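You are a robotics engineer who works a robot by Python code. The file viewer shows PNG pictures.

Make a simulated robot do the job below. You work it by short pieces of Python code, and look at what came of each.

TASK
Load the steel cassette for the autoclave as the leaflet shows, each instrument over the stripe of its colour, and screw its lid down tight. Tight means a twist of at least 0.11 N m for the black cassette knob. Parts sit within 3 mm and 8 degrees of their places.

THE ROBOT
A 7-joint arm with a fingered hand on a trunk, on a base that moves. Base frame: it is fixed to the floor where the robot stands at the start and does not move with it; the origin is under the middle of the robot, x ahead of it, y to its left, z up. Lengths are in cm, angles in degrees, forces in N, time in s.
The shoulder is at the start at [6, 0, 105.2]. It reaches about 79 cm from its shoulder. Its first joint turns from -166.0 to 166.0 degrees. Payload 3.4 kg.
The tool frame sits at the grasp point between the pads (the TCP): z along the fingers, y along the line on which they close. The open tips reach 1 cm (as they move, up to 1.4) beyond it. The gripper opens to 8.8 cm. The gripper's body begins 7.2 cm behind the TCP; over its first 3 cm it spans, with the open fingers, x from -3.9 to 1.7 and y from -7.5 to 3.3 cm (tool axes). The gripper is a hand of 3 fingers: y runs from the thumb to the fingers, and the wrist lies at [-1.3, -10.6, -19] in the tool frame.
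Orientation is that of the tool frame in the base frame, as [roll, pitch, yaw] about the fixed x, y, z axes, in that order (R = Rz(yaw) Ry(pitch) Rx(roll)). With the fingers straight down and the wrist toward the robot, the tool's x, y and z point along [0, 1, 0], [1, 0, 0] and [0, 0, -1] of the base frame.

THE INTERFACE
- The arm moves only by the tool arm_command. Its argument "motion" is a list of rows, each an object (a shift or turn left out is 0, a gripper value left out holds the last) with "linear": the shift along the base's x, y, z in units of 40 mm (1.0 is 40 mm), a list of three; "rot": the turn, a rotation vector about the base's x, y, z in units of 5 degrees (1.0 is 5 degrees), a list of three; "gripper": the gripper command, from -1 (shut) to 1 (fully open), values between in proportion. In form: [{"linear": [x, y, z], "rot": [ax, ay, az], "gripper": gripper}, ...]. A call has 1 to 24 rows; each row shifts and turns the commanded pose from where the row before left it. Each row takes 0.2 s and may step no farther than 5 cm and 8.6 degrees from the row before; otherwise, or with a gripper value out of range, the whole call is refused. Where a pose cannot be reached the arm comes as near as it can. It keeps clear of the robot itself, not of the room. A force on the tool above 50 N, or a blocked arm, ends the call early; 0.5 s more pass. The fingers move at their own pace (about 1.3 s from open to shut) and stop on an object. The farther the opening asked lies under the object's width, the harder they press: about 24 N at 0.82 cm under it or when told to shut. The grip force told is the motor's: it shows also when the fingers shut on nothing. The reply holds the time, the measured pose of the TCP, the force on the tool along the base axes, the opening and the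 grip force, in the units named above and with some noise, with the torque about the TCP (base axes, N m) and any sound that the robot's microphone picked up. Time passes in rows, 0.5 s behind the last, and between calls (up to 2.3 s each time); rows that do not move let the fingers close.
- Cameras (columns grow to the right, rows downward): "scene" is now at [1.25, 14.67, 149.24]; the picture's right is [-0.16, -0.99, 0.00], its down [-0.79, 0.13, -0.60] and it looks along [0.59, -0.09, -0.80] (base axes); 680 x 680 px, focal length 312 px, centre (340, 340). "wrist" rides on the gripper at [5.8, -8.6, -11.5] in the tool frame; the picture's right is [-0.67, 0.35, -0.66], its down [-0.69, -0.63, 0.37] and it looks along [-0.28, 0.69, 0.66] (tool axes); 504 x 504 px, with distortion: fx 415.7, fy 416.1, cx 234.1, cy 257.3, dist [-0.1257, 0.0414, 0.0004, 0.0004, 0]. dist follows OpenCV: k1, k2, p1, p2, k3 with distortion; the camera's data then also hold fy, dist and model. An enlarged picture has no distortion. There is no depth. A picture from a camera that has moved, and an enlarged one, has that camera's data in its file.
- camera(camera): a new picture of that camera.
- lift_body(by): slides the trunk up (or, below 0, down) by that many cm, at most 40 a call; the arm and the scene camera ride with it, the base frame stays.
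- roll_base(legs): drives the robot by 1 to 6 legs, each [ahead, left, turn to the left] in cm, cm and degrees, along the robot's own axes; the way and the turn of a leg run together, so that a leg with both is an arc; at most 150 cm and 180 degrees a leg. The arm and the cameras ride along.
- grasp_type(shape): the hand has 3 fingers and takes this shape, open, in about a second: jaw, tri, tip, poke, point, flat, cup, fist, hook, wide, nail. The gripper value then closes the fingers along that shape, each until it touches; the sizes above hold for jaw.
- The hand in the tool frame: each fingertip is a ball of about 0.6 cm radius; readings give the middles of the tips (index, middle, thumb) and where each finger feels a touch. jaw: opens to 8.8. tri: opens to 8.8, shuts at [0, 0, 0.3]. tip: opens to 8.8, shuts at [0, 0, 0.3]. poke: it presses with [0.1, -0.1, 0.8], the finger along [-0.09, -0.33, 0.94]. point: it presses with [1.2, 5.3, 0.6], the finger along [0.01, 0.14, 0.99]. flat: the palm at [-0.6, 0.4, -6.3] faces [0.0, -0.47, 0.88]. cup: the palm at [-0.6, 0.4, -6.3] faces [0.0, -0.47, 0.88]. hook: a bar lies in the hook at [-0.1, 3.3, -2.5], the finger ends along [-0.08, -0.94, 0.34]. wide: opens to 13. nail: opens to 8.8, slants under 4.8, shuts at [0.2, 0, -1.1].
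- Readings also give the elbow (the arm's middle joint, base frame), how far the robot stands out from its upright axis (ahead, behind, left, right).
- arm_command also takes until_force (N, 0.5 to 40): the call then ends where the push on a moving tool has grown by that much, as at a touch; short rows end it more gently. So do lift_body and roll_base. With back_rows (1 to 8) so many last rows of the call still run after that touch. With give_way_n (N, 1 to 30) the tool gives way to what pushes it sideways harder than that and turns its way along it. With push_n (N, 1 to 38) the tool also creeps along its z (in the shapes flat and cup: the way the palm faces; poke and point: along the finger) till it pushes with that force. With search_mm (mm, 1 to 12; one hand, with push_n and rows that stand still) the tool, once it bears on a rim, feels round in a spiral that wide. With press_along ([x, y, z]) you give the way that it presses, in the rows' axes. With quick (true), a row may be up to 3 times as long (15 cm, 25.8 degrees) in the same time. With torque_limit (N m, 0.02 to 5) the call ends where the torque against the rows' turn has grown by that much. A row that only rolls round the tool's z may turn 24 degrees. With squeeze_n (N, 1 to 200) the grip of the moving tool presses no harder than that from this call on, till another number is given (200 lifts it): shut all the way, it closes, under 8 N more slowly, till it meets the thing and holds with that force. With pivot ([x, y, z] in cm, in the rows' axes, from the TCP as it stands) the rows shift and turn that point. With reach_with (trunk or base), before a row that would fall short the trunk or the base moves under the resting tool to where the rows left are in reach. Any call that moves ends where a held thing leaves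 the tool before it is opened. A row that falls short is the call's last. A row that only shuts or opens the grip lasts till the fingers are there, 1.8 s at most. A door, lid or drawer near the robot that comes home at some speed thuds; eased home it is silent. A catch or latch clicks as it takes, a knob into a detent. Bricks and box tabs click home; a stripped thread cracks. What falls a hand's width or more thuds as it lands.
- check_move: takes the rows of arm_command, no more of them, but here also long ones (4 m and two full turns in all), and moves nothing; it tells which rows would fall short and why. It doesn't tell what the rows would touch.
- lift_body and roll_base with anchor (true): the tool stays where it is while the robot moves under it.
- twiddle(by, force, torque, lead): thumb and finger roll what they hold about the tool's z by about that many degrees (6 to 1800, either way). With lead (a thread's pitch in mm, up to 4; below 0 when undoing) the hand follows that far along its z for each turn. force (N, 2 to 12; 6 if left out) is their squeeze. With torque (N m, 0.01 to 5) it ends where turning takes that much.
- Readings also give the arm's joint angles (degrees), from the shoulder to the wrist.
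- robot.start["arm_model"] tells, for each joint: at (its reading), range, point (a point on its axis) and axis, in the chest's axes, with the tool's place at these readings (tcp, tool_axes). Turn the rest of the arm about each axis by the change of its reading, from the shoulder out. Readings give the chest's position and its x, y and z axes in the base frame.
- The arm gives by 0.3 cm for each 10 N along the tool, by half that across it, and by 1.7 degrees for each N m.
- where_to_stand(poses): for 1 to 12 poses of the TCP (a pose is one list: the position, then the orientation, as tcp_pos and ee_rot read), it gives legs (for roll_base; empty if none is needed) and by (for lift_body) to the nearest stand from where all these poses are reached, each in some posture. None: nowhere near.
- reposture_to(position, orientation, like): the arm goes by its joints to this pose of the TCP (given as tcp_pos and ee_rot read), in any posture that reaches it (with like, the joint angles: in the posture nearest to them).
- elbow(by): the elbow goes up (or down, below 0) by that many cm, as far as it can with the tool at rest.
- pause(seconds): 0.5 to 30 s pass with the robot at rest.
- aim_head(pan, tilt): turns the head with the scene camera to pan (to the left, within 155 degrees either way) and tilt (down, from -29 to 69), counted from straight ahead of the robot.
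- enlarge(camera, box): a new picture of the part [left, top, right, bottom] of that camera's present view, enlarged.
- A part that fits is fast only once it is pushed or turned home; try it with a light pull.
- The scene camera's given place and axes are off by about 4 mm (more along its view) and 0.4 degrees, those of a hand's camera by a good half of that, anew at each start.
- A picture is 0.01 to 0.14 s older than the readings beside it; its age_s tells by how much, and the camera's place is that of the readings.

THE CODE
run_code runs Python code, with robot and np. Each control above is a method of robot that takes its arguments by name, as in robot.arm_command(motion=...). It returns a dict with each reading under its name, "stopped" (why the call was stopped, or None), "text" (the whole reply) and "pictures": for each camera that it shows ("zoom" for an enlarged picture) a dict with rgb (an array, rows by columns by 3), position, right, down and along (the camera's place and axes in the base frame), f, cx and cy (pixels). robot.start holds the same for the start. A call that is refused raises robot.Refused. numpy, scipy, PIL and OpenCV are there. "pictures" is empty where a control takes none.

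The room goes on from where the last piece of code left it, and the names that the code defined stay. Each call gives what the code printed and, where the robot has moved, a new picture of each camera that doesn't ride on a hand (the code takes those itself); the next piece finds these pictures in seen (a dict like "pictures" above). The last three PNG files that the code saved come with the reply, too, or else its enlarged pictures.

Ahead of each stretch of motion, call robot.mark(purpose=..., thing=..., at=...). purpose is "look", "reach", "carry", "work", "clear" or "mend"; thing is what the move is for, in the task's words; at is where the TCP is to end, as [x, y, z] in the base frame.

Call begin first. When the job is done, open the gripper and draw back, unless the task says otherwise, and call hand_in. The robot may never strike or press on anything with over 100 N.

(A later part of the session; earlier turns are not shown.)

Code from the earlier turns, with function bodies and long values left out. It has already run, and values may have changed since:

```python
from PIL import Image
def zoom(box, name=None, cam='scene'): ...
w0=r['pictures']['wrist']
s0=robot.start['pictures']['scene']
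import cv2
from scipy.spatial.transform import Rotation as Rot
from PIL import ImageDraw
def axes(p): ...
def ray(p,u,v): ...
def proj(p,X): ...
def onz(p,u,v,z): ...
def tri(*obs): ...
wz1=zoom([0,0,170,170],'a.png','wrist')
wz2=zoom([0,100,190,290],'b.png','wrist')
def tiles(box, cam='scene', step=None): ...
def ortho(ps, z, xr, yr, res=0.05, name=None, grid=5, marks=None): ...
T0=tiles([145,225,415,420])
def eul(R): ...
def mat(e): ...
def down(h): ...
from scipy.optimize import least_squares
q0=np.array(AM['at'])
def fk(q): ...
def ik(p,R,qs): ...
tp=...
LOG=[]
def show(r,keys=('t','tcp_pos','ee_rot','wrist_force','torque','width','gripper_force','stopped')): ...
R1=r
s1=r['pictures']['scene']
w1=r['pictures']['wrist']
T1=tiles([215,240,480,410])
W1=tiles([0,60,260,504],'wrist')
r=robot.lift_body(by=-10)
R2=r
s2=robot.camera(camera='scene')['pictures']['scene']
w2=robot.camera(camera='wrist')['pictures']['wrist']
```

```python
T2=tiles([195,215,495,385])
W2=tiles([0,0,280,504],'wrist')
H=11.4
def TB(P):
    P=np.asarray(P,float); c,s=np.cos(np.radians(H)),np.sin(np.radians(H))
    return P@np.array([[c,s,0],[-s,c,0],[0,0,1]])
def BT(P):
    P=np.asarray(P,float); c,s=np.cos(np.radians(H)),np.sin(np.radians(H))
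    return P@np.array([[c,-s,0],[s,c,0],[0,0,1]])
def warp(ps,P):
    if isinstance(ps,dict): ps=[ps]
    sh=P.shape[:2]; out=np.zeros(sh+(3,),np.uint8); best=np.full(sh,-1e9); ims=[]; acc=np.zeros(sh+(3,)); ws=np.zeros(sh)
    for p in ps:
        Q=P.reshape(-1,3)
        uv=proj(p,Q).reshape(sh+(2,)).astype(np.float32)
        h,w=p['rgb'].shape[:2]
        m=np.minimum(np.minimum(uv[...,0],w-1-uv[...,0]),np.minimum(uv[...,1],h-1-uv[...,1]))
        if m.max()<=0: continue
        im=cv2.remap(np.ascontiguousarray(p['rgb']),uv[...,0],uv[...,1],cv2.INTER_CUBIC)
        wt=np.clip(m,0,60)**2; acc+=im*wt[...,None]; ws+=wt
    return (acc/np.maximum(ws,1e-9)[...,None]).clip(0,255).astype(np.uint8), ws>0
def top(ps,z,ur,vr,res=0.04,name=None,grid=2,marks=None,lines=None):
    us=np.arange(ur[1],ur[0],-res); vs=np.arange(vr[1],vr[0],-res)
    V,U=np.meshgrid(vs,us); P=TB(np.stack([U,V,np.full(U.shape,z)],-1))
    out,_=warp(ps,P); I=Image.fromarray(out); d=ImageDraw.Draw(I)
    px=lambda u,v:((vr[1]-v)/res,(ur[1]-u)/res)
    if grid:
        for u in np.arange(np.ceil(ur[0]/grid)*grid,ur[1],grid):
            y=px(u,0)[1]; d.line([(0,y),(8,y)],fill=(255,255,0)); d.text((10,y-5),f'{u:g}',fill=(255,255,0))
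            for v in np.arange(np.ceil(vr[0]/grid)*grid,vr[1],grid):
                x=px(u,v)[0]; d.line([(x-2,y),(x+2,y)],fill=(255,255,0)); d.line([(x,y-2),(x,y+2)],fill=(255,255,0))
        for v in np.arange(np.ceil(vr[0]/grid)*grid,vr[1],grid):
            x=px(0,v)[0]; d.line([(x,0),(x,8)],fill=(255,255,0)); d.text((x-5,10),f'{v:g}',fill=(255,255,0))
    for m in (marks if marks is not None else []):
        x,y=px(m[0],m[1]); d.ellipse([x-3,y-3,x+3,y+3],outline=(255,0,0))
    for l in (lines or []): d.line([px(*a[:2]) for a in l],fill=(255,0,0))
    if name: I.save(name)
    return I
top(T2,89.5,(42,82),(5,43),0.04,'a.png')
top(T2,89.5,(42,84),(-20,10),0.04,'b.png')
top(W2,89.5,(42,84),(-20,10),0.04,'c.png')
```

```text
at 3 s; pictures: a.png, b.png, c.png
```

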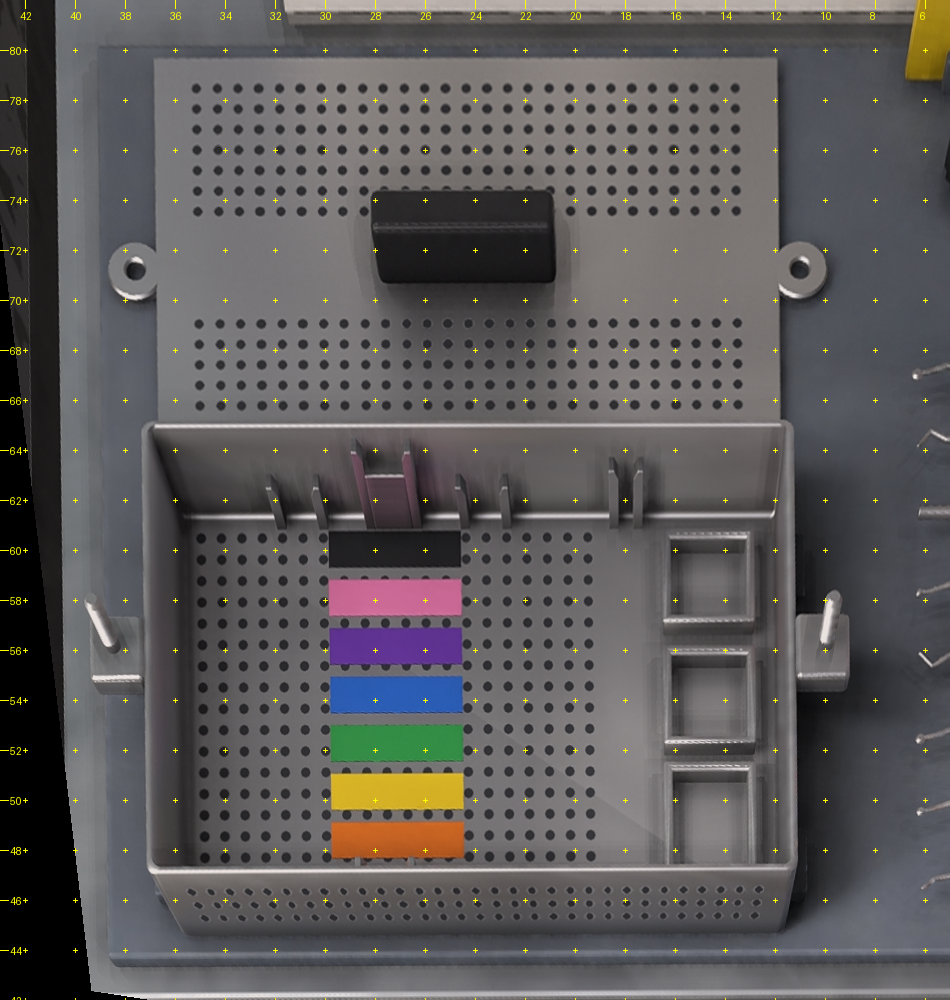

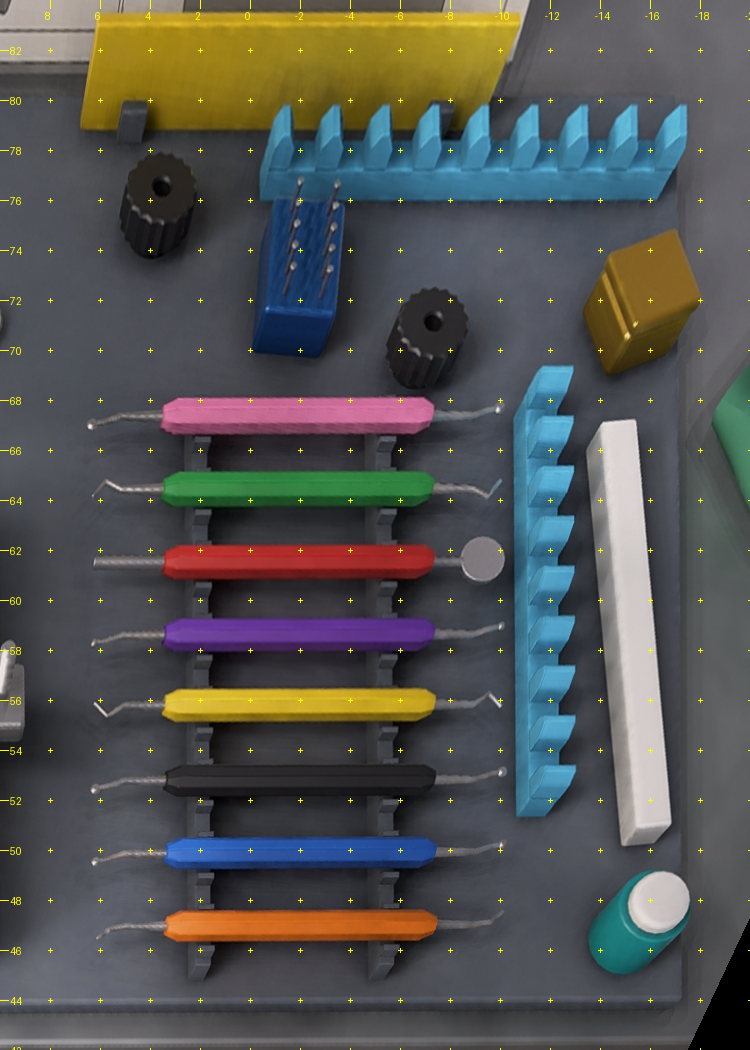

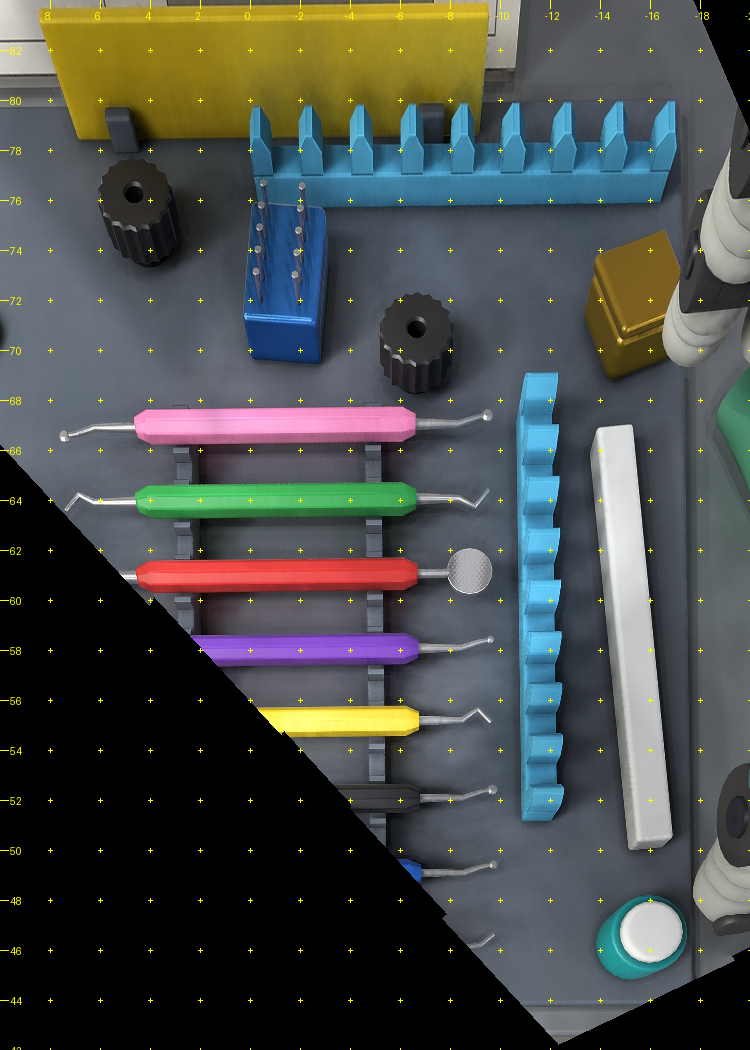

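```python
# tool pose from the (noise-free) wrist camera pose
Rs=[];ts=[]
for rr,w in [(robot.start,w0),(R1,w1),(R2,w2)]:
    Rt=mat(rr['ee_rot']); Rs.append(Rt.T@axes(w).T); ts.append(Rt.T@(w['position']-np.array(rr['tcp_pos'])))
print(np.array(ts)); RC=Rot.from_matrix(Rs).mean().as_matrix(); print(RC.T); TC=np.array([5.8,-8.6,-11.5])
def toolpose(w):
    Rt=axes(w).T@RC.T; return w['position']-Rt@TC,Rt
def overlay(p,pts=(),name=None,circ=(),lines=(),scale=1,col=(255,0,0)):
    I=Image.fromarray(p['rgb']); I=I.resize((I.width*scale,I.height*scale),Image.BICUBIC); d=ImageDraw.Draw(I)
    f=lambda X:(proj(p,X)+0.5)*scale-0.5
    for X in pts:
        u,v=f(X)[0]; d.line([(u-4,v),(u+4,v)],fill=col); d.line([(u,v-4),(u,v+4)],fill=col)
    for X,rad in circ:
        u,v=f(X)[0]; rr=scale*p['f']*rad/((X-p['position'])@axes(p)[2]); d.ellipse([u-rr,v-rr,u+rr,v+rr],outline=col)
    for l in lines: d.line([tuple(x) for x in f(np.array(l))],fill=col)
    if name: I.save(name)
    return I
tp_,Rt=toolpose(w2); tips=np.array(R2['fingertips'])@Rt.T+tp_
print(tp_,eul(Rt))
zh2=zoom([445,205,545,305]); overlay(zh2,tips,'a.png',[(t,0.6) for t in tips])
wa=zoom([215,190,341,316],None,'wrist'); overlay(wa,tips,'b.png',[(t,0.6) for t in tips])
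wb=zoom([100,378,226,504],None,'wrist'); overlay(wb,tips,'c.png',[(t,0.6) for t in tips])
```

```text
[[  5.745  -8.65  -11.47 ]
 [  5.713  -8.645 -11.595]
 [  5.8    -8.576 -11.385]]
[[-0.67   0.348 -0.656]
 [-0.685 -0.63   0.366]
 [-0.286  0.695  0.66 ]]
[ 50.46   -1.652 104.58 ] [179.917  -0.021 101.797]
at 3 s; pictures: a.png, b.png, c.png
```

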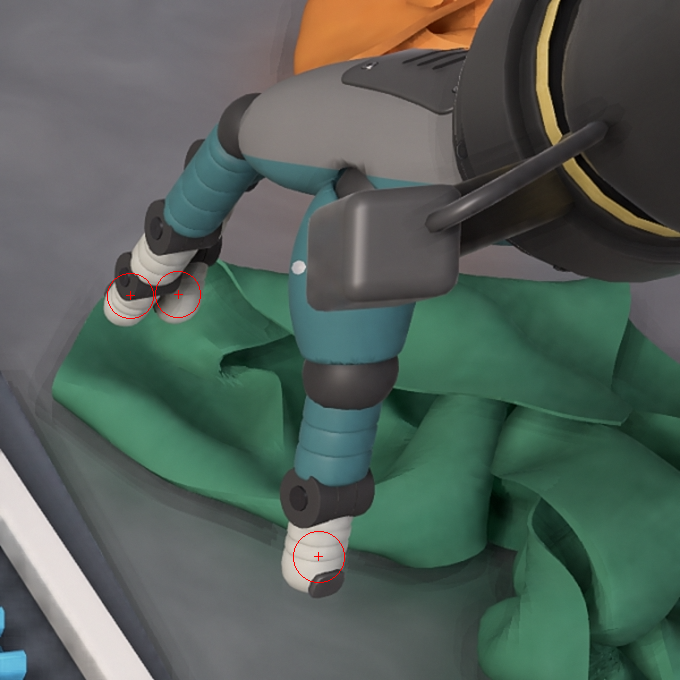

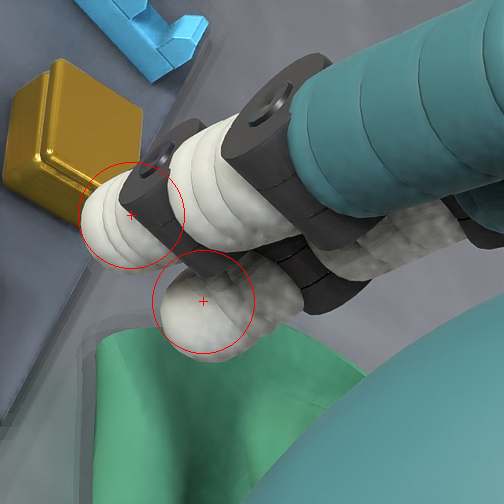

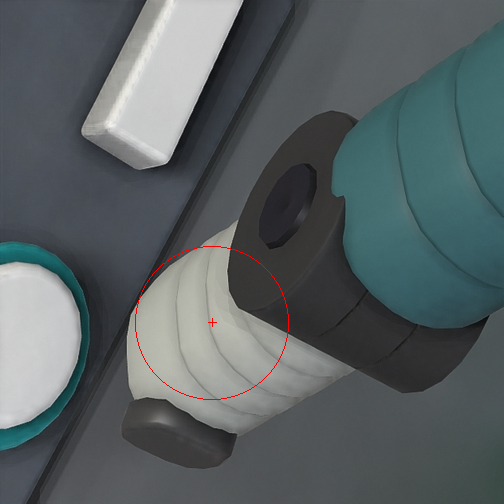

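```python
V={'T0':('scene',T0),'T1':('scene',T1),'T2':('scene',T2),'W0':('wrist',[wz1,wz2]),'W1':('wrist',W1),'W2':('wrist',W2)}
OFF={'scene':np.zeros(6),'wrist':np.zeros(6)}   # camera-frame shift (cm), rotation (deg)
def cor(p,cam=None,off=None):
    if isinstance(p,list): return [cor(x,cam,off) for x in p]
    if cam is None: cam='wrist' if p['rgb'].shape[0]==504 else 'scene'
    o=OFF[cam] if off is None else off
    A=axes(p); q=dict(p); q['position']=p['position']+A.T@o[:3]
    A2=(A.T@Rot.from_rotvec(np.radians(o[3:])).as_matrix()).T
    q['right'],q['down'],q['along']=A2; return q
def triv(*obs):
    # obs: (view, u, v, z) points in table axes seen in that view
    A=np.zeros((3,3)); b=np.zeros(3)
    for n,u,v,z in obs:
        o=cor(V[n][1][0])['position']; d=TB([u,v,z])-o; d/=np.linalg.norm(d); M=np.eye(3)-np.outer(d,d); A+=M; b+=M@o
    return BT(np.linalg.solve(A,b))
def pb(x,y): return (84-y*0.04,10-x*0.04,89.5)
man={'knobL':((161,186),(134,192),1.1),'knobR':((433,321),(416,328),1.1),'mirror':((482,558),(469,571),1.0),'jar':((658,902),(651,932),1.3),
 'pinkR':((499,409),(488,415),0.4),'pinkL':((90,424),(64,436),0.4),'purpR':((501,626),(490,639),0.35),'blackR':((502,772),(493,790),0.4),'blueR':((502,845),(493,865),0.4),
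 'yelR':((493,696),(479,711),0.6),'grnR':((489,495),(476,504),0.6),'grnL':((107,483),(79,495),0.6)}
F={}
for k,(a,b,h) in man.items():
    X=triv(('T2',*pb(*a)),('W2',*pb(*b))); F[k]=(X,h); print(k,X)
```

```text
knobL [74.336  4.038 91.089]
knobR [69.387 -6.596 90.897]
mirror [60.265 -8.588 90.791]
jar [ 46.31  -15.053  91.623]
pinkR [66.408 -9.373 90.54 ]
pinkL [65.239  6.743 90.989]
purpR [57.723 -9.394 90.697]
blackR [51.947 -9.449 90.762]
blueR [49.054 -9.424 90.841]
yelR [54.8   -8.946 90.948]
grnR [62.821 -8.879 90.738]
grnL [62.863  6.108 91.109]
at 3 s; pictures: none, as the robot has not moved
```

```python
from scipy.spatial.transform import Slerp
def ori(h,tilt=0,side=0):
    # h: heading of tool y in table axes; tilt: about tool x; side: about tool y
    return down(h+H)@Rot.from_euler('xy',[tilt,side],degrees=True).as_matrix()
def wpic():
    return robot.camera(camera='wrist')['pictures']['wrist']
def pose():
    return toolpose(wpic())
def G(w): return float(np.clip(w/4.4-1,-1,1))
def rows_for(way,start=None,vmax=3.6,wmax=7.5,grip=None,nmin=2,ease=True,blend=2.0,still=0):
    # way: list of (table-frame position, R or None); smooth path through them
    p0,R0=start if start is not None else pose()
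    Ps=[np.array(p0)]; Rs=[R0]
    for p,R in way: Ps.append(TB(p)); Rs.append(Rs[-1] if R is None else R)
    Ps=np.array(Ps); Rr=Rot.from_matrix(np.array(Rs))
    L=[max(np.linalg.norm(Ps[i+1]-Ps[i])/vmax,np.degrees((Rr[i+1]*Rr[i].inv()).magnitude())/wmax,1e-4) for i in range(len(Ps)-1)]
    S=np.r_[0,np.cumsum(L)]; tot=S[-1]
    n=max(nmin,int(np.ceil(tot+(1.2 if ease else 0))))
    wts=np.ones(n)
    if ease and n>=3: wts[0]=0.55; wts[-1]=0.35
    if ease and n>=6: wts[-2]=0.75; n+=1; wts=np.insert(wts,2,1.0)
    s=np.cumsum(wts)/wts.sum()*tot; s[-1]=tot
    sl=Slerp(S,Rr); out=[]; pp=Ps[0]; RR=Rr[0]
    for i,x in enumerate(s):
        dw=min(blend/vmax*0.5,x,tot-x); xs=np.linspace(x-dw,x+dw,7)
        p=np.array([np.interp(xs,S,Ps[:,k]).mean() for k in range(3)]); R=sl(min(x,tot))
        row={'linear':[float(a) for a in (p-pp)/4],'rot':[float(a) for a in np.degrees((R*RR.inv()).as_rotvec())/5]}
        if grip is not None:
            g=grip(x/tot) if callable(grip) else grip
            if g is not None: row['gripper']=G(g)
        out.append(row); pp=p; RR=R
    out+=[{'linear':[0,0,0]} for _ in range(still)]
    return out
def state(r=None):
    p,R=pose(); e=eul(down(H).T@R); 
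    yv=BT(R[:,1]); zv=BT(R[:,2])
    s=f"tcp(t) {BT(p).round(2)} head {np.degrees(np.arctan2(yv[1],yv[0])):.2f} z-axis {zv.round(3)}"
    if r is not None:
        LOG.append(r)
        s+=f"\n  t {r['t']} F(t) {BT(r['wrist_force']).round(1)} T {r['torque']} w {r['width']} gf {r['gripper_force']} stop {r['stopped']} q {r['joint angles']}\n  tips {r['fingertips']}"
        known={'stopped','text','t','tcp_pos','ee_rot','wrist_force','torque','width','gripper_force','shape','fingertips','joint angles','elbow','trunk travel left (down, up)','robot x, y, heading','stands out','chest position','chest axes','head pan, tilt','pictures'}
        ex={k:v for k,v in r.items() if k not in known}
        if ex: s+=f"\n  {ex}"
    print(s); return BT(p),R
rows=rows_for([((58.8,-11.3,96),ori(-90))],grip=2.2)
print(len(rows)); print(robot.check_move(motion=rows)['text'])
rows=rows_for([((58.8,-11.3,96),ori(-90)),((58.8,-11.3,90.5),None),((58.8,-11.3,98),None),((53,23.6,98),None),((53,23.6,90.5),None)],vmax=8,wmax=15)
print(len(rows)); print(robot.check_move(motion=rows)['text'])
```

```text
15
every row is in reach
fingertips at the last pose, as now bent (base frame): [[61.4, -4.1, 95.8], [60.0, -4.5, 95.7], [58.9, 5.5, 95.9]]
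16
every row is in reach
fingertips at the last pose, as now bent (base frame): [[48.8, 28.9, 90.4], [47.5, 28.5, 90.3], [46.4, 38.5, 90.5]]
at 3 s; pictures: scene
```

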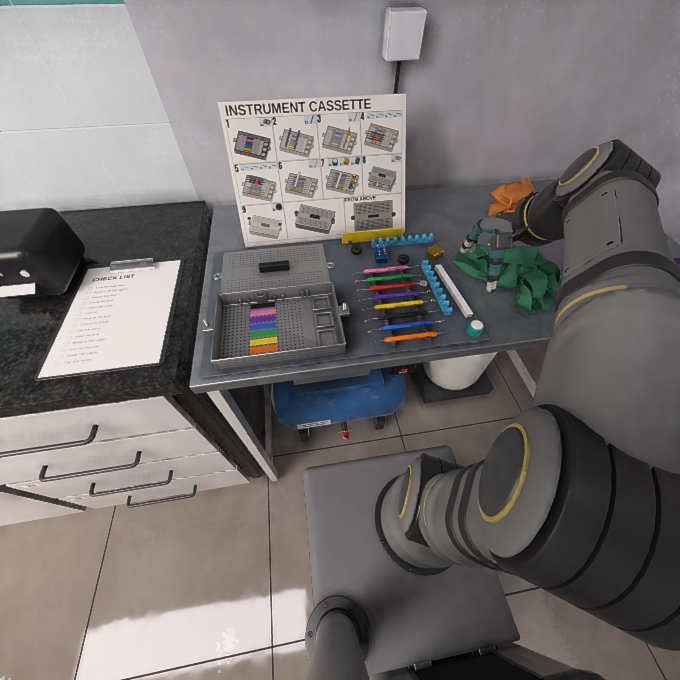

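```python
robot.mark(purpose='reach', thing='near blue rack', at=list(TB([58.8,-11.3,90.6])))
r=robot.arm_command(motion=rows_for([((58.8,-11.3,95),ori(-90))],grip=2.2,still=1)); state(r)
print(r['text'])
w3=wpic(); Image.fromarray(w3['rgb']).save('a.png')
W3=tiles([0,0,504,504],'wrist'); V['W3']=('wrist',W3)
zoom([380,225,493,338],'b.png');
```

```text
tcp(t) [ 58.84 -11.42  95.27] head -89.89 z-axis [ 0.001  0.003 -1.   ]
  t 6.5 F(t) [-0.6  0.   0.1] T [-0.01, -0.02, 0.04] w 2.09 gf 0.1 stop None q [31.1, 17.7, 30.6, 90.1, -46.9, 78.4, 100.2]
  tips [[0.51, 1.63, 0.35], [-0.88, 1.73, 0.28], [0.06, -1.8, 0.31]]
  {"joints allow a turn about the tool's z of": [50.0, -200.0]}
t: 6.5
tcp_pos: [59.86, 0.6, 95.2]
ee_rot: [-179.8, -0.1, 11.6]
wrist_force: [-0.6, -0.1, 0.1]
torque: [-0.01, -0.02, 0.04]
width: 2.09
gripper_force: 0.1
shape: jaw
fingertips: [[0.51, 1.63, 0.35], [-0.88, 1.73, 0.28], [0.06, -1.8, 0.31]]
joint angles: [31.1, 17.7, 30.6, 90.1, -46.9, 78.4, 100.2]
elbow: [26.19, 4.49, 119.24]
joints allow a turn about the tool's z of: [50.0, -200.0]
trunk travel left (down, up): [-42.5, 16.5]
robot x, y, heading: [10.11, 5.35, 11.8]
stands out: [55.9, 26.3, 27.9, 26.7]
chest position: [9.78, 5.22, 95.22]
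chest axes: [[0.9788, 0.2049, 0.0002], [-0.2049, 0.9788, -0.0004], [-0.0003, 0.0003, 1.0]]
head pan, tilt: [-9.1, 53.4]
at 7 s; pictures: scene, a.png, b.png
```

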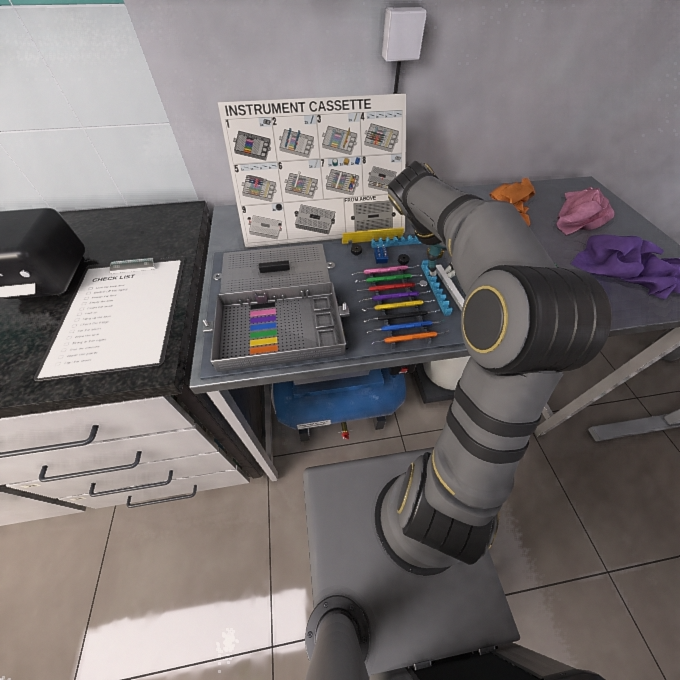

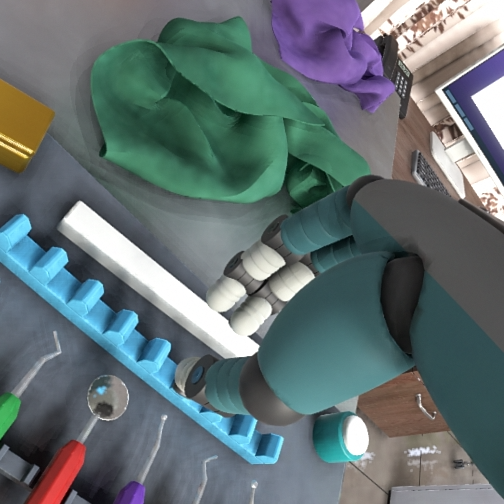

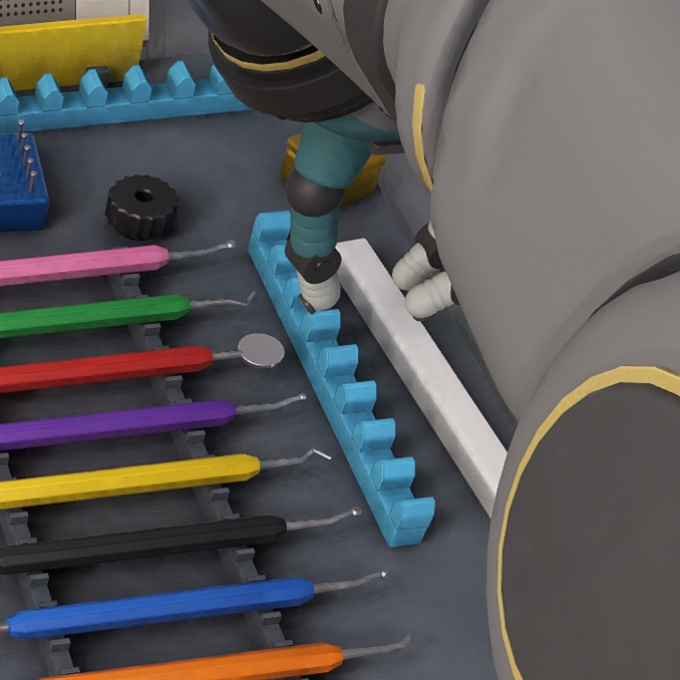

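```python
def patch(ps,X,half,res,e1=None,e2=None):
    n=int(round(half/res)); a=np.arange(-n,n+1)*res
    e1=np.array([0,-1,0.]) if e1 is None else e1; e2=np.array([-1,0,0.]) if e2 is None else e2
    P=X+a[None,:,None]*e1+a[:,None,None]*e2
    return warp(ps,TB(P))
def sheet(Fs,views,name,half=1.3,res=0.02,obs=None):
    rows=[]
    for k in Fs:
        X=F[k][0]; row=[]
        for vn in views:
            im,m=patch(cor(V[vn][1]),X,half,res); im=im.copy(); n=im.shape[0]//2
            cv2.drawMarker(im,(n,n),(255,0,0),cv2.MARKER_CROSS,8,1); row.append(im)
        rows.append(np.vstack(row))
    Image.fromarray(np.hstack(rows)).save(name)
sheet(list(F),list(V),'a.png',half=1.2,res=0.025)
```

```text
at 7 s; pictures: a.png
```

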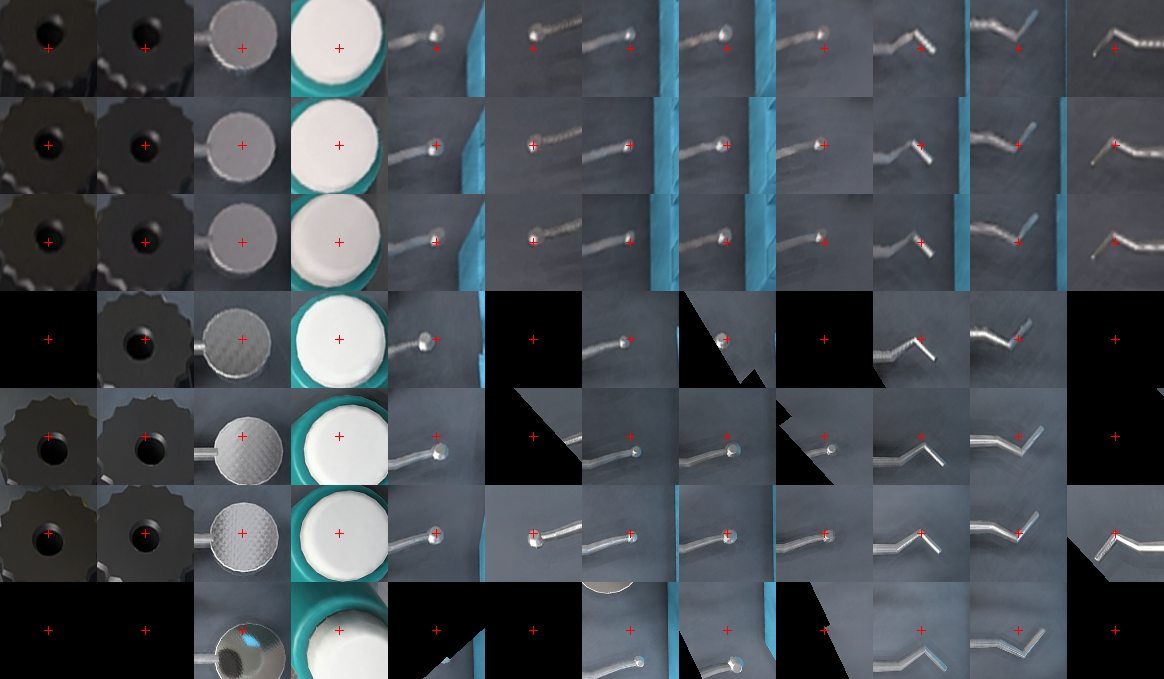

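```python
def edge(im):
    g=cv2.GaussianBlur(im.astype(np.float32),(0,0),1.6)
    gx=cv2.Sobel(g,cv2.CV_32F,1,0); gy=cv2.Sobel(g,cv2.CV_32F,0,1)
    return np.sqrt(np.sqrt((gx**2+gy**2).sum(-1))+1)
def subpix(c):
    _,mx,_,(x,y)=cv2.minMaxLoc(c)
    dx=dy=0
    if 0<x<c.shape[1]-1: a,b,d=c[y,x-1:x+2]; dx=0.5*(a-d)/(a-2*b+d)
    if 0<y<c.shape[0]-1: a,b,d=c[y-1:y+2,x]; dy=0.5*(a-d)/(a-2*b+d)
    return x+dx,y+dy,mx
def camray(vn,Xt):
    # direction, in the camera's own axes, of a point seen at Xt with the present calibration
    p=cor(V[vn][1][0]); d=axes(p)@(TB(Xt)-p['position']); return d/np.linalg.norm(d)
# manual picks from the sheet: pixel of each feature in each 97 px cell
cols=list(F)
picks={'T0':{'knobL':(50,34),'knobR':(147,33),'mirror':(243,34),'jar':(337,36),'pinkR':(436,33),'pinkL':(536,32),'purpR':(629,34),'blackR':(725,33),'blueR':(822,33),'yelR':(917,33),'grnR':(1017,37),'grnL':(1114,33)},
'T1':{'knobL':(49,144),'knobR':(146,144),'mirror':(241,146),'jar':(334,146),'pinkR':(435,147),'pinkL':(535,142),'purpR':(628,146),'blackR':(723,146),'blueR':(821,145),'yelR':(914,143),'grnR':(1016,149),'grnL':(1114,143)},
'T2':{'knobL':(50,238),'knobR':(147,238),'mirror':(242,239),'jar':(335,240),'pinkR':(436,237),'pinkL':(536,235),'purpR':(629,238),'blackR':(724,237),'blueR':(821,237),'yelR':(915,236),'grnR':(1017,241),'grnL':(1115,235)},
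'W0':{'knobR':(139,344),'mirror':(236,343),'jar':(340,342),'pinkR':(426,340),'purpR':(625,342),'blackR':(722,341),'yelR':(914,341),'grnR':(1011,345)},
'W1':{'knobL':(53,450),'knobR':(150,449),'mirror':(248,451),'jar':(347,453),'pinkR':(440,451),'purpR':(636,451),'blackR':(733,451),'blueR':(831,450),'yelR':(925,446),'grnR':(1021,452)},
'W2':{'knobL':(48,539),'knobR':(146,537),'mirror':(244,537),'jar':(344,534),'pinkR':(435,535),'pinkL':(535,539),'purpR':(632,537),'blackR':(730,537),'blueR':(828,536),'yelR':(921,534),'grnR':(1016,539),'grnL':(1114,536)},
'W3':{'mirror':(249,658),'purpR':(639,661),'blackR':(736,663),'yelR':(925,651),'grnR':(1023,656)}}
OBS={}
for i,vn in enumerate(['T0','T1','T2','W0','W1','W2','W3']):
    for k,(x,y) in picks[vn].items():
        j=cols.index(k); X=F[k][0]+np.array([-(y-97*i-48)*0.025,-(x-97*j-48)*0.025,0])
        OBS.setdefault(k,{})[vn]=camray(vn,X)
# leaflet: plane from a few points, then matches
a=onz(s2,243,247,88.9); print(BT(a),BT(onz(s2,405,229,88.9)))
for n in ('T0','T1','T2'): pass
Xa,e=tri((s0,137.5,153.5),(s1,232,153),(s2,218.5,102)); print(BT(Xa),e)
Xa,e=tri((s0,305,129.5),(s1,400,141.5),(s2,406.5,93.5)); print(BT(Xa),e)
```

```text
[82.129 32.276 88.9  ] [ 83.438 -11.212  88.9  ]
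[ 94.918  31.081 116.22 ] [0.16, 0.11, 0.05]
[ 96.086 -10.475 115.745] [0.16, 0.08, 0.11]
at 7 s; pictures: none, as the robot has not moved
```

```python
LF=np.array([[82.1,32.3,88.9],[83.4,-11.2,88.9],[94.9,31.1,116.2],[96.1,-10.5,115.7]])
c=LF.mean(0); _,_,Vt=np.linalg.svd(LF-c); nL=Vt[2]
e1=LF[1]-LF[0]; e1-=nL*(e1@nL); e1/=np.linalg.norm(e1); e2=np.cross(nL,e1); e2*=-np.sign(e2[2])
V['T2']=('scene',T2+tiles([215,95,410,230]))  # camera has not moved since T2
V['T0']=('scene',T0+[s0]); V['T1']=('scene',T1+[s1])
res=0.05; ims={}
for vn in ['T0','T1','T2','W0','W1','W2']:
    ims[vn]=patch(cor(V[vn][1]),c,22,res,e1,e2)
Image.fromarray(np.vstack([np.hstack([ims[v][0] for v in ('T0','T1','T2')]),np.hstack([ims[v][0] for v in ('W0','W1','W2')])])).resize((1320,880)).save('a.png')
```

```text
at 7 s; pictures: a.png
```

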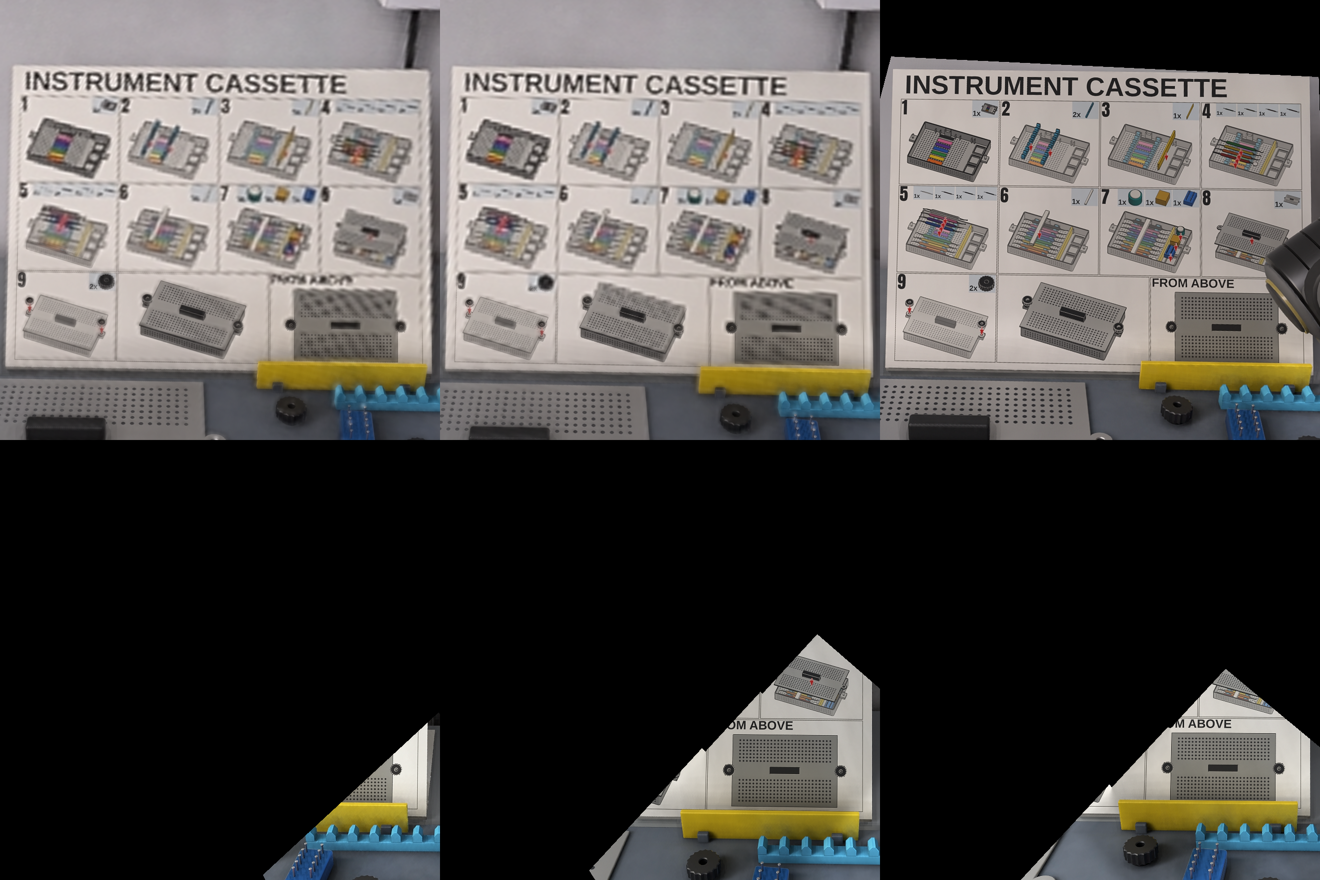

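```python
def match(key,X,half,ref,views,res=0.03,srch=0.9,e1=None,e2=None,thr=0.6,blur=0):
    ee1=np.array([0,-1,0.]) if e1 is None else e1; ee2=np.array([-1,0,0.]) if e2 is None else e2
    t,m=patch(cor(V[ref][1]),X,half,res,e1,e2)
    if not m.all(): return
    g=lambda im: cv2.GaussianBlur(im.astype(np.float32).mean(-1),(0,0),1.5+blur)
    o={ref:camray(ref,X)}; info={}
    for vn in views:
        im,m=patch(cor(V[vn][1]),X,half+srch,res,e1,e2)
        if m.mean()<0.97: continue
        c=cv2.matchTemplate(g(im),g(t),cv2.TM_CCOEFF_NORMED); x,y,mx=subpix(c); n=(c.shape[0]-1)/2
        if mx>thr and abs(x-n)<n-1 and abs(y-n)<n-1:
            o[vn]=camray(vn,X+(x-n)*res*ee1+(y-n)*res*ee2); info[vn]=(round((x-n)*res,2),round((y-n)*res,2),round(mx,2))
    if len(o)>1: OBS[key]=o; F[key]=(np.array(X,float),half)
    return info
def LP(x,y): return c+((x-880)*0.1-22)*e1+(y*0.1-22)*e2
V['T0']=('scene',T0); V['T1']=('scene',T1)
for k,(x,y,h) in {'lk1':(1171,327,1.0),'lk2':(1281,328,0.8),'lh':(1226,328,1.7),'lab':(1205,284,1.5),'lmid':(1081,316,2),'l9':(986,284,1.5)}.items():
    print(k,match(k,LP(x,y),h,'T2',['T0','T1','W0','W1','W2'],e1=e1,e2=e2))
for k,X,h in [('ringL',(71.2,37.6,89.6),1.1),('ringR',(71.2,11,89.6),1.1),('st1',(57,29.8,89.6),1.3),('st2',(51.5,24.5,89.6),1.3),('lidc1',(78.5,35.2,89.6),1.3),('lidc2',(78.5,13.6,89.6),1.3),('lidc3',(69,13.6,89.6),1.0),('lidc4',(69,35,89.6),1.0)]:
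    print(k,match(k,np.array(X),h,'T2',['T0','T1'],srch=0.7))
def BA(extra=None,verbose=True,pose_sig=0.03,loose=()):
    keys=[k for k in OBS if len(OBS[k])>1]; vs=list(V)
    x0=np.r_[OFF['scene'],OFF['wrist'],np.zeros(3),np.zeros(3*len(vs)),np.concatenate([TB(F[k][0]) for k in keys])]
    base={vn:(V[vn][1][0]['position'].copy(),axes(V[vn][1][0]),V[vn][0]) for vn in vs}
    def cams(x):
        out={}
        for i,vn in enumerate(vs):
            p,A,cam=base[vn]; o=x[:6] if cam=='scene' else x[6:12]
            p=p+A.T@o[:3]+x[15+3*i:18+3*i]; Rw=A.T@Rot.from_rotvec(np.radians(o[3:])).as_matrix()
            if vn in('T0','W0'):
                Rz=Rot.from_euler('z',x[14],degrees=True).as_matrix(); p=Rz@p+np.r_[x[12:14],0]; Rw=Rz@Rw
            out[vn]=(p,Rw)
        return out
    n0=15+3*len(vs)
    def f(x,rep=False):
        C=cams(x); r=[]; names=[]
        for j,k in enumerate(keys):
            X=x[n0+3*j:n0+3*j+3]
            for vn,d in OBS[k].items():
                p,Rw=C[vn]; q=Rw.T@(X-p); e=(q/np.linalg.norm(q)-d)*np.linalg.norm(q)
                r.append(e/0.035); names.append((k,vn,np.linalg.norm(e)))
        if rep: return names
        r+= [x[:3]/np.array([0.3,0.3,0.5]),x[3:6]/0.3,x[6:9]/np.array([0.18,0.18,0.3]),x[9:12]/0.2,x[12:15]/0.3,x[15:n0]/np.repeat([0.5 if vn in loose else pose_sig for vn in vs],3)]
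        if extra: r.append(extra(x,C,{k:x[n0+3*j:n0+3*j+3] for j,k in enumerate(keys)}))
        return np.concatenate(r)
    s=least_squares(f,x0,loss='soft_l1',f_scale=2); x=s.x
    cov=np.linalg.inv(s.jac.T@s.jac); sd=np.sqrt(np.diag(cov))
    if verbose:
        print('scene',x[:6],sd[:6]); print('wrist',x[6:12],sd[6:12]); print('base',x[12:15]); print({vn:BT(x[15+3*i:18+3*i]).round(2).tolist() for i,vn in enumerate(vs)})
        nm=f(x,True); print('rms',np.sqrt(np.mean([a[2]**2 for a in nm])),[(a,b,round(e,2)) for a,b,e in nm if e>0.09])
    return x,{k:BT(x[n0+3*j:n0+3*j+3]) for j,k in enumerate(keys)}
x,XS=BA()
for k in XS: print(k,XS[k])
```

```text
lk1 {'T0': (np.float32(-0.06), np.float32(-0.16), 1.0), 'T1': (np.float32(0.01), np.float32(0.12), 1.0), 'W1': (np.float32(-0.27), np.float32(0.32), 1.0), 'W2': (np.float32(-0.4), np.float32(0.09), 1.0)}
lk2 {'T0': (np.float32(-0.09), np.float32(-0.17), 1.0), 'W1': (np.float32(-0.1), np.float32(0.26), 0.99), 'W2': (np.float32(-0.28), np.float32(-0.01), 0.99)}
lh {'T0': (np.float32(-0.07), np.float32(-0.16), 0.98), 'W1': (np.float32(-0.2), np.float32(0.29), 0.94), 'W2': (np.float32(-0.35), np.float32(0.04), 0.96)}
lab {}
lmid {'T0': (np.float32(-0.02), np.float32(-0.16), 0.99)}
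l9 {'T0': (np.float32(0.01), np.float32(-0.16), 1.0)}
ringL {'T0': (np.float32(-0.01), np.float32(-0.18), 0.99), 'T1': (np.float32(0.03), np.float32(0.15), 0.99)}
ringR {'T0': (np.float32(-0.01), np.float32(-0.22), 0.99), 'T1': (np.float32(-0.01), np.float32(0.15), 0.99)}
st1 {'T0': (np.float32(-0.01), np.float32(-0.18), 1.0), 'T1': (np.float32(0.01), np.float32(0.15), 0.99)}
st2 {'T0': (np.float32(-0.02), np.float32(-0.19), 0.99), 'T1': (np.float32(-0.0), np.float32(0.14), 1.0)}
lidc1 {'T0': (np.float32(-0.01), np.float32(-0.17), 0.99), 'T1': (np.float32(0.04), np.float32(0.19), 1.0)}
lidc2 {'T0': (np.float32(-0.03), np.float32(-0.23), 0.99), 'T1': (np.float32(-0.01), np.float32(0.17), 0.99)}
lidc3 {'T0': (np.float32(-0.02), np.float32(-0.22), 0.99), 'T1': (np.float32(-0.01), np.float32(0.15), 0.97)}
lidc4 {'T0': (np.float32(-0.01), np.float32(-0.18), 0.99), 'T1': (np.float32(0.03), np.float32(0.16), 0.99)}
scene [ 0.197  0.137 -0.354  0.038  0.004 -0.244] [0.182 0.187 0.255 0.129 0.126 0.156]
wrist [-0.055 -0.02  -0.094  0.088  0.206  0.259] [0.135 0.1   0.165 0.146 0.144 0.147]
base [-0.157 -0.013 -0.08 ]
{'T0': [-0.0, 0.0, -0.02], 'T1': [0.03, 0.01, 0.01], 'T2': [-0.03, -0.01, 0.0], 'W0': [0.0, -0.0, -0.01], 'W1': [0.07, 0.05, -0.01], 'W2': [-0.08, -0.05, 0.02], 'W3': [0.0, 0.0, -0.0]}
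rms 0.021777157734809857 [('jar', 'W1', np.float64(0.09)), ('jar', 'W2', np.float64(0.11))]
knobL [74.036  3.94  91.421]
knobR [68.953 -6.629 91.392]
mirror [59.806 -8.578 91.345]
jar [ 46.041 -15.051  92.01 ]
pinkR [65.845 -9.299 91.19 ]
pinkL [64.953  6.596 91.345]
purpR [57.285 -9.367 91.26 ]
blackR [51.601 -9.415 91.278]
blueR [48.778 -9.424 91.292]
yelR [54.573 -8.881 91.336]
grnR [62.318 -8.827 91.265]
grnL [62.604  6.034 91.451]
lk1 [83.799  3.284 93.448]
lk2 [84.137 -7.604 93.385]
lh [83.93  -2.152 93.384]
lmid [84.53  12.179 94.046]
l9 [85.936 21.732 96.701]
ringL [70.293 37.345 90.166]
ringR [70.481 10.948 90.15 ]
st1 [56.106 29.539 90.321]
st2 [50.686 24.281 90.332]
lidc1 [77.428 34.956 90.256]
lidc2 [77.616 13.565 90.232]
lidc3 [68.188 13.537 90.233]
lidc4 [68.039 34.74  90.242]
at 7 s; pictures: none, as the robot has not moved
```

```python
tp3,Rt3=pose(); tips3=np.array(r['fingertips'])@Rt3.T+tp3
wa3=zoom([190,255,280,345],None,'wrist'); overlay(wa3,tips3,'a.png',[(t,0.6) for t in tips3],scale=2)
wb3=zoom([160,330,250,420],None,'wrist'); overlay(wb3,tips3,'b.png',[(t,0.6) for t in tips3])
zs3=zoom([420,250,465,295]); overlay(zs3,tips3,'c.png',[(t,0.6) for t in tips3])
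print(proj(wa3,tips3)*2,proj(zs3,tips3))
```

```text
[[ 306.168  453.817]
 [ 588.543  680.292]
 [  -7.125 1324.44 ]] [[442.331 294.86 ]
 [486.576 356.42 ]
 [219.672 338.542]]
at 7 s; pictures: a.png, b.png, c.png
```

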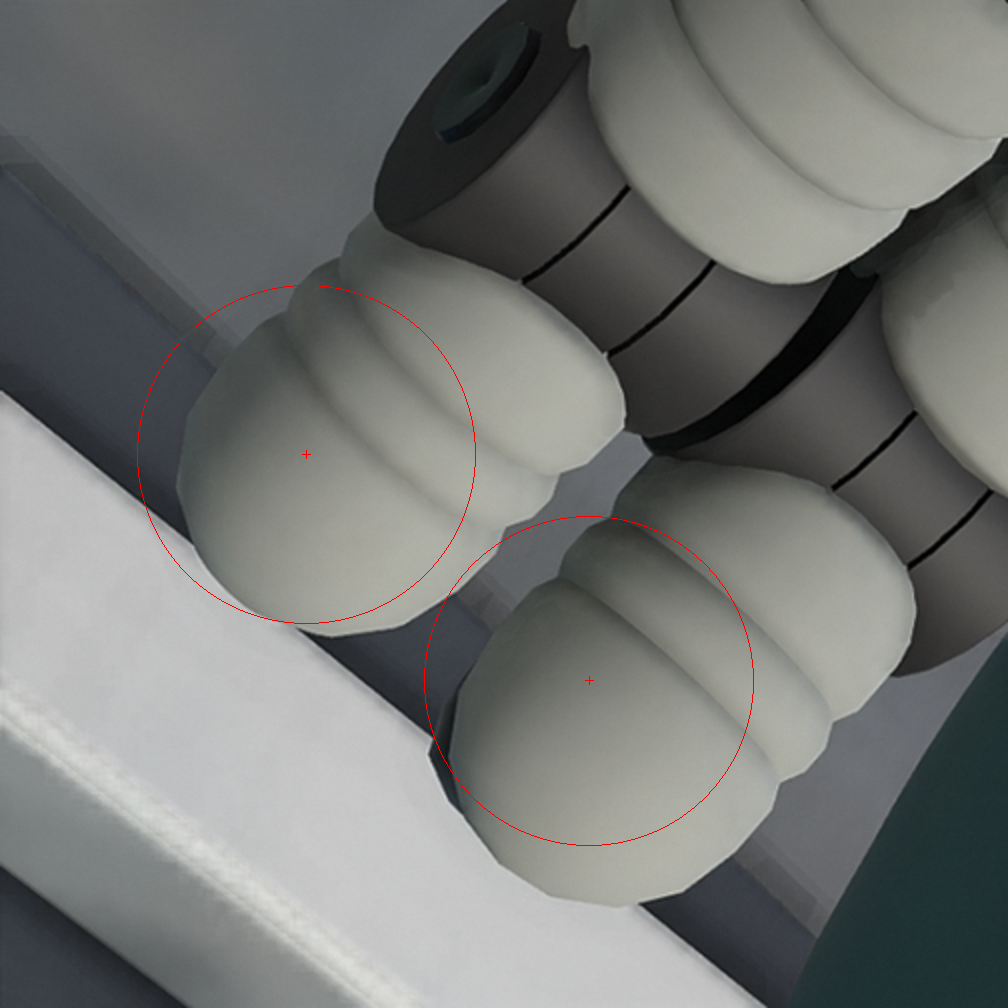

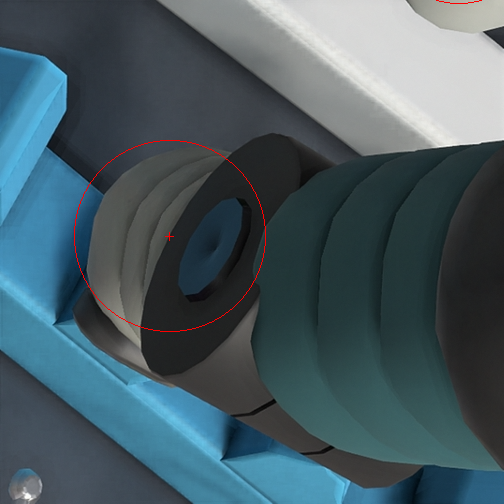

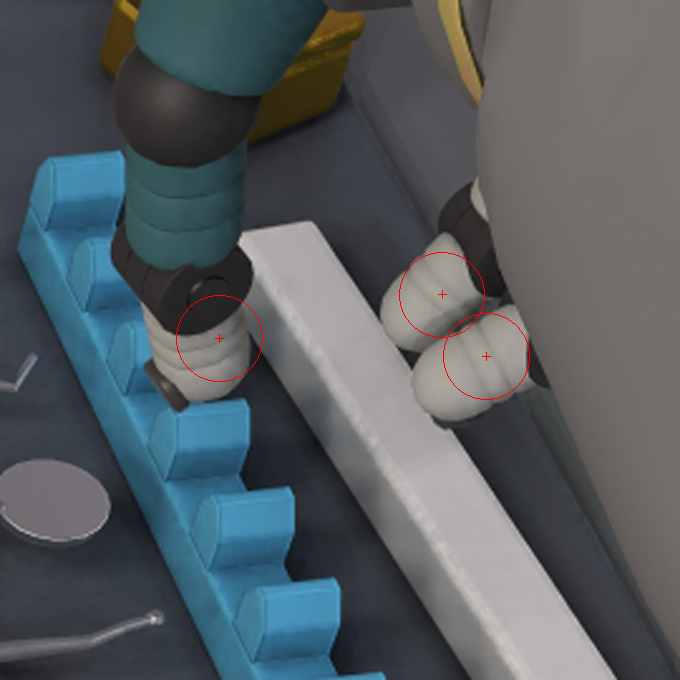

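```python
def ndir(p,u,v):
    d=np.array([(u-p['cx'])/p['f'],(v-p['cy'])/p['f'],1]); return d/np.linalg.norm(d)
KN=[('W3',ndir(wa3,337/2,478/2),tips3[0],0.08),('W3',ndir(wa3,612/2,745/2),tips3[1],0.08),
    ('T2',ndir(zs3,421,313),tips3[0],0.08),('T2',ndir(zs3,456,382),tips3[1],0.08),('T2',ndir(zs3,203,357),tips3[2],0.1),
    ('T2',ndir(zh2,125,305),tips[0],0.08),('T2',ndir(zh2,177,302),tips[1],0.08),('T2',ndir(zh2,309,567),tips[2],0.1),
    ('W2',ndir(wa,131,220),tips[0],0.08),('W2',ndir(wa,211,312),tips[1],0.08),('W2',ndir(wb,213,340),tips[2],0.1)]
def extra(x,C,X):
    r=[]
    for vn,d,P,s in KN:
        p,Rw=C[vn]; q=Rw.T@(P-p); r.append((q/np.linalg.norm(q)-d)*np.linalg.norm(q)/s)
    # level things
    zz=np.array([X[k][2] for k in ('lidc1','lidc2','lidc3','lidc4')]); r.append((zz-zz.mean())/0.02)
    zz=np.array([X[k][2] for k in ('pinkR','pinkL','blackR','blueR')]); r.append((zz-zz.mean())/0.04)
    r.append([(X['knobL'][2]-X['knobR'][2])/0.02])
    return np.concatenate(r)
for vn in ('W1','W2','W0'): OBS['jar'].pop(vn,None) if vn=='W1' else None
x,XS=BA(extra,loose=('T1','W1'))
for k in XS: print(k,XS[k])
```

```text
scene [ 0.026 -0.079  0.159 -0.015  0.299 -0.356] [0.162 0.155 0.239 0.128 0.123 0.146]
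wrist [-0.1   -0.097  0.017  0.008  0.38   0.057] [0.062 0.061 0.107 0.125 0.138 0.138]
base [ 0.009  0.169 -0.055]
{'T0': [-0.01, 0.0, -0.01], 'T1': [0.12, 0.07, -0.08], 'T2': [0.02, -0.0, 0.01], 'W0': [0.01, -0.0, 0.0], 'W1': [0.21, 0.14, -0.18], 'W2': [0.01, -0.01, 0.02], 'W3': [0.02, 0.03, -0.02]}
rms 0.01792882259858785 []
knobL [73.924  3.83  91.53 ]
knobR [68.909 -6.645 91.532]
mirror [59.861 -8.58  91.485]
jar [ 46.285 -15.045  92.084]
pinkR [65.787 -9.281 91.391]
pinkL [64.97   6.47  91.414]
purpR [57.368 -9.364 91.399]
blackR [51.736 -9.414 91.414]
blueR [48.943 -9.422 91.418]
yelR [54.68  -8.883 91.471]
grnR [62.343 -8.824 91.412]
grnL [62.635  5.916 91.531]
lk1 [83.566  3.186 93.549]
lk2 [83.829 -7.584 93.579]
lh [83.661 -2.195 93.53 ]
lmid [84.201 12.005 94.159]
l9 [85.604 21.465 96.739]
ringL [70.304 36.951 90.089]
ringR [70.472 10.771 90.187]
st1 [56.245 29.235 90.285]
st2 [50.871 24.028 90.318]
lidc1 [77.32  34.558 90.222]
lidc2 [77.577 13.356 90.222]
lidc3 [68.242 13.341 90.222]
lidc4 [68.023 34.358 90.222]
at 7 s; pictures: none, as the robot has not moved
```

```python
OFF['scene']=x[:6].copy(); OFF['wrist']=x[6:12].copy()
V['T2']=('scene',T2)
def C(vn): return cor(V[vn][1])
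def multi(specs,ur,vr,res,name,grid=1,marks=None,lines=None,vert=False):
    ims=[np.array(top(C(v) if isinstance(v,str) else cor(v),z,ur,vr,res,None,grid,marks,lines)) for v,z in specs]
    Image.fromarray((np.vstack if vert else np.hstack)(ims)).save(name)
multi([('T2',89.95),('W2',89.95),('W3',89.95)],(49,69),(-17,-7),0.022,'a.png')
multi([('T2',92.05),('W2',92.05),('W3',92.05)],(49,69),(-17,-7),0.022,'b.png')
```

```text
at 7 s; pictures: a.png, b.png
```

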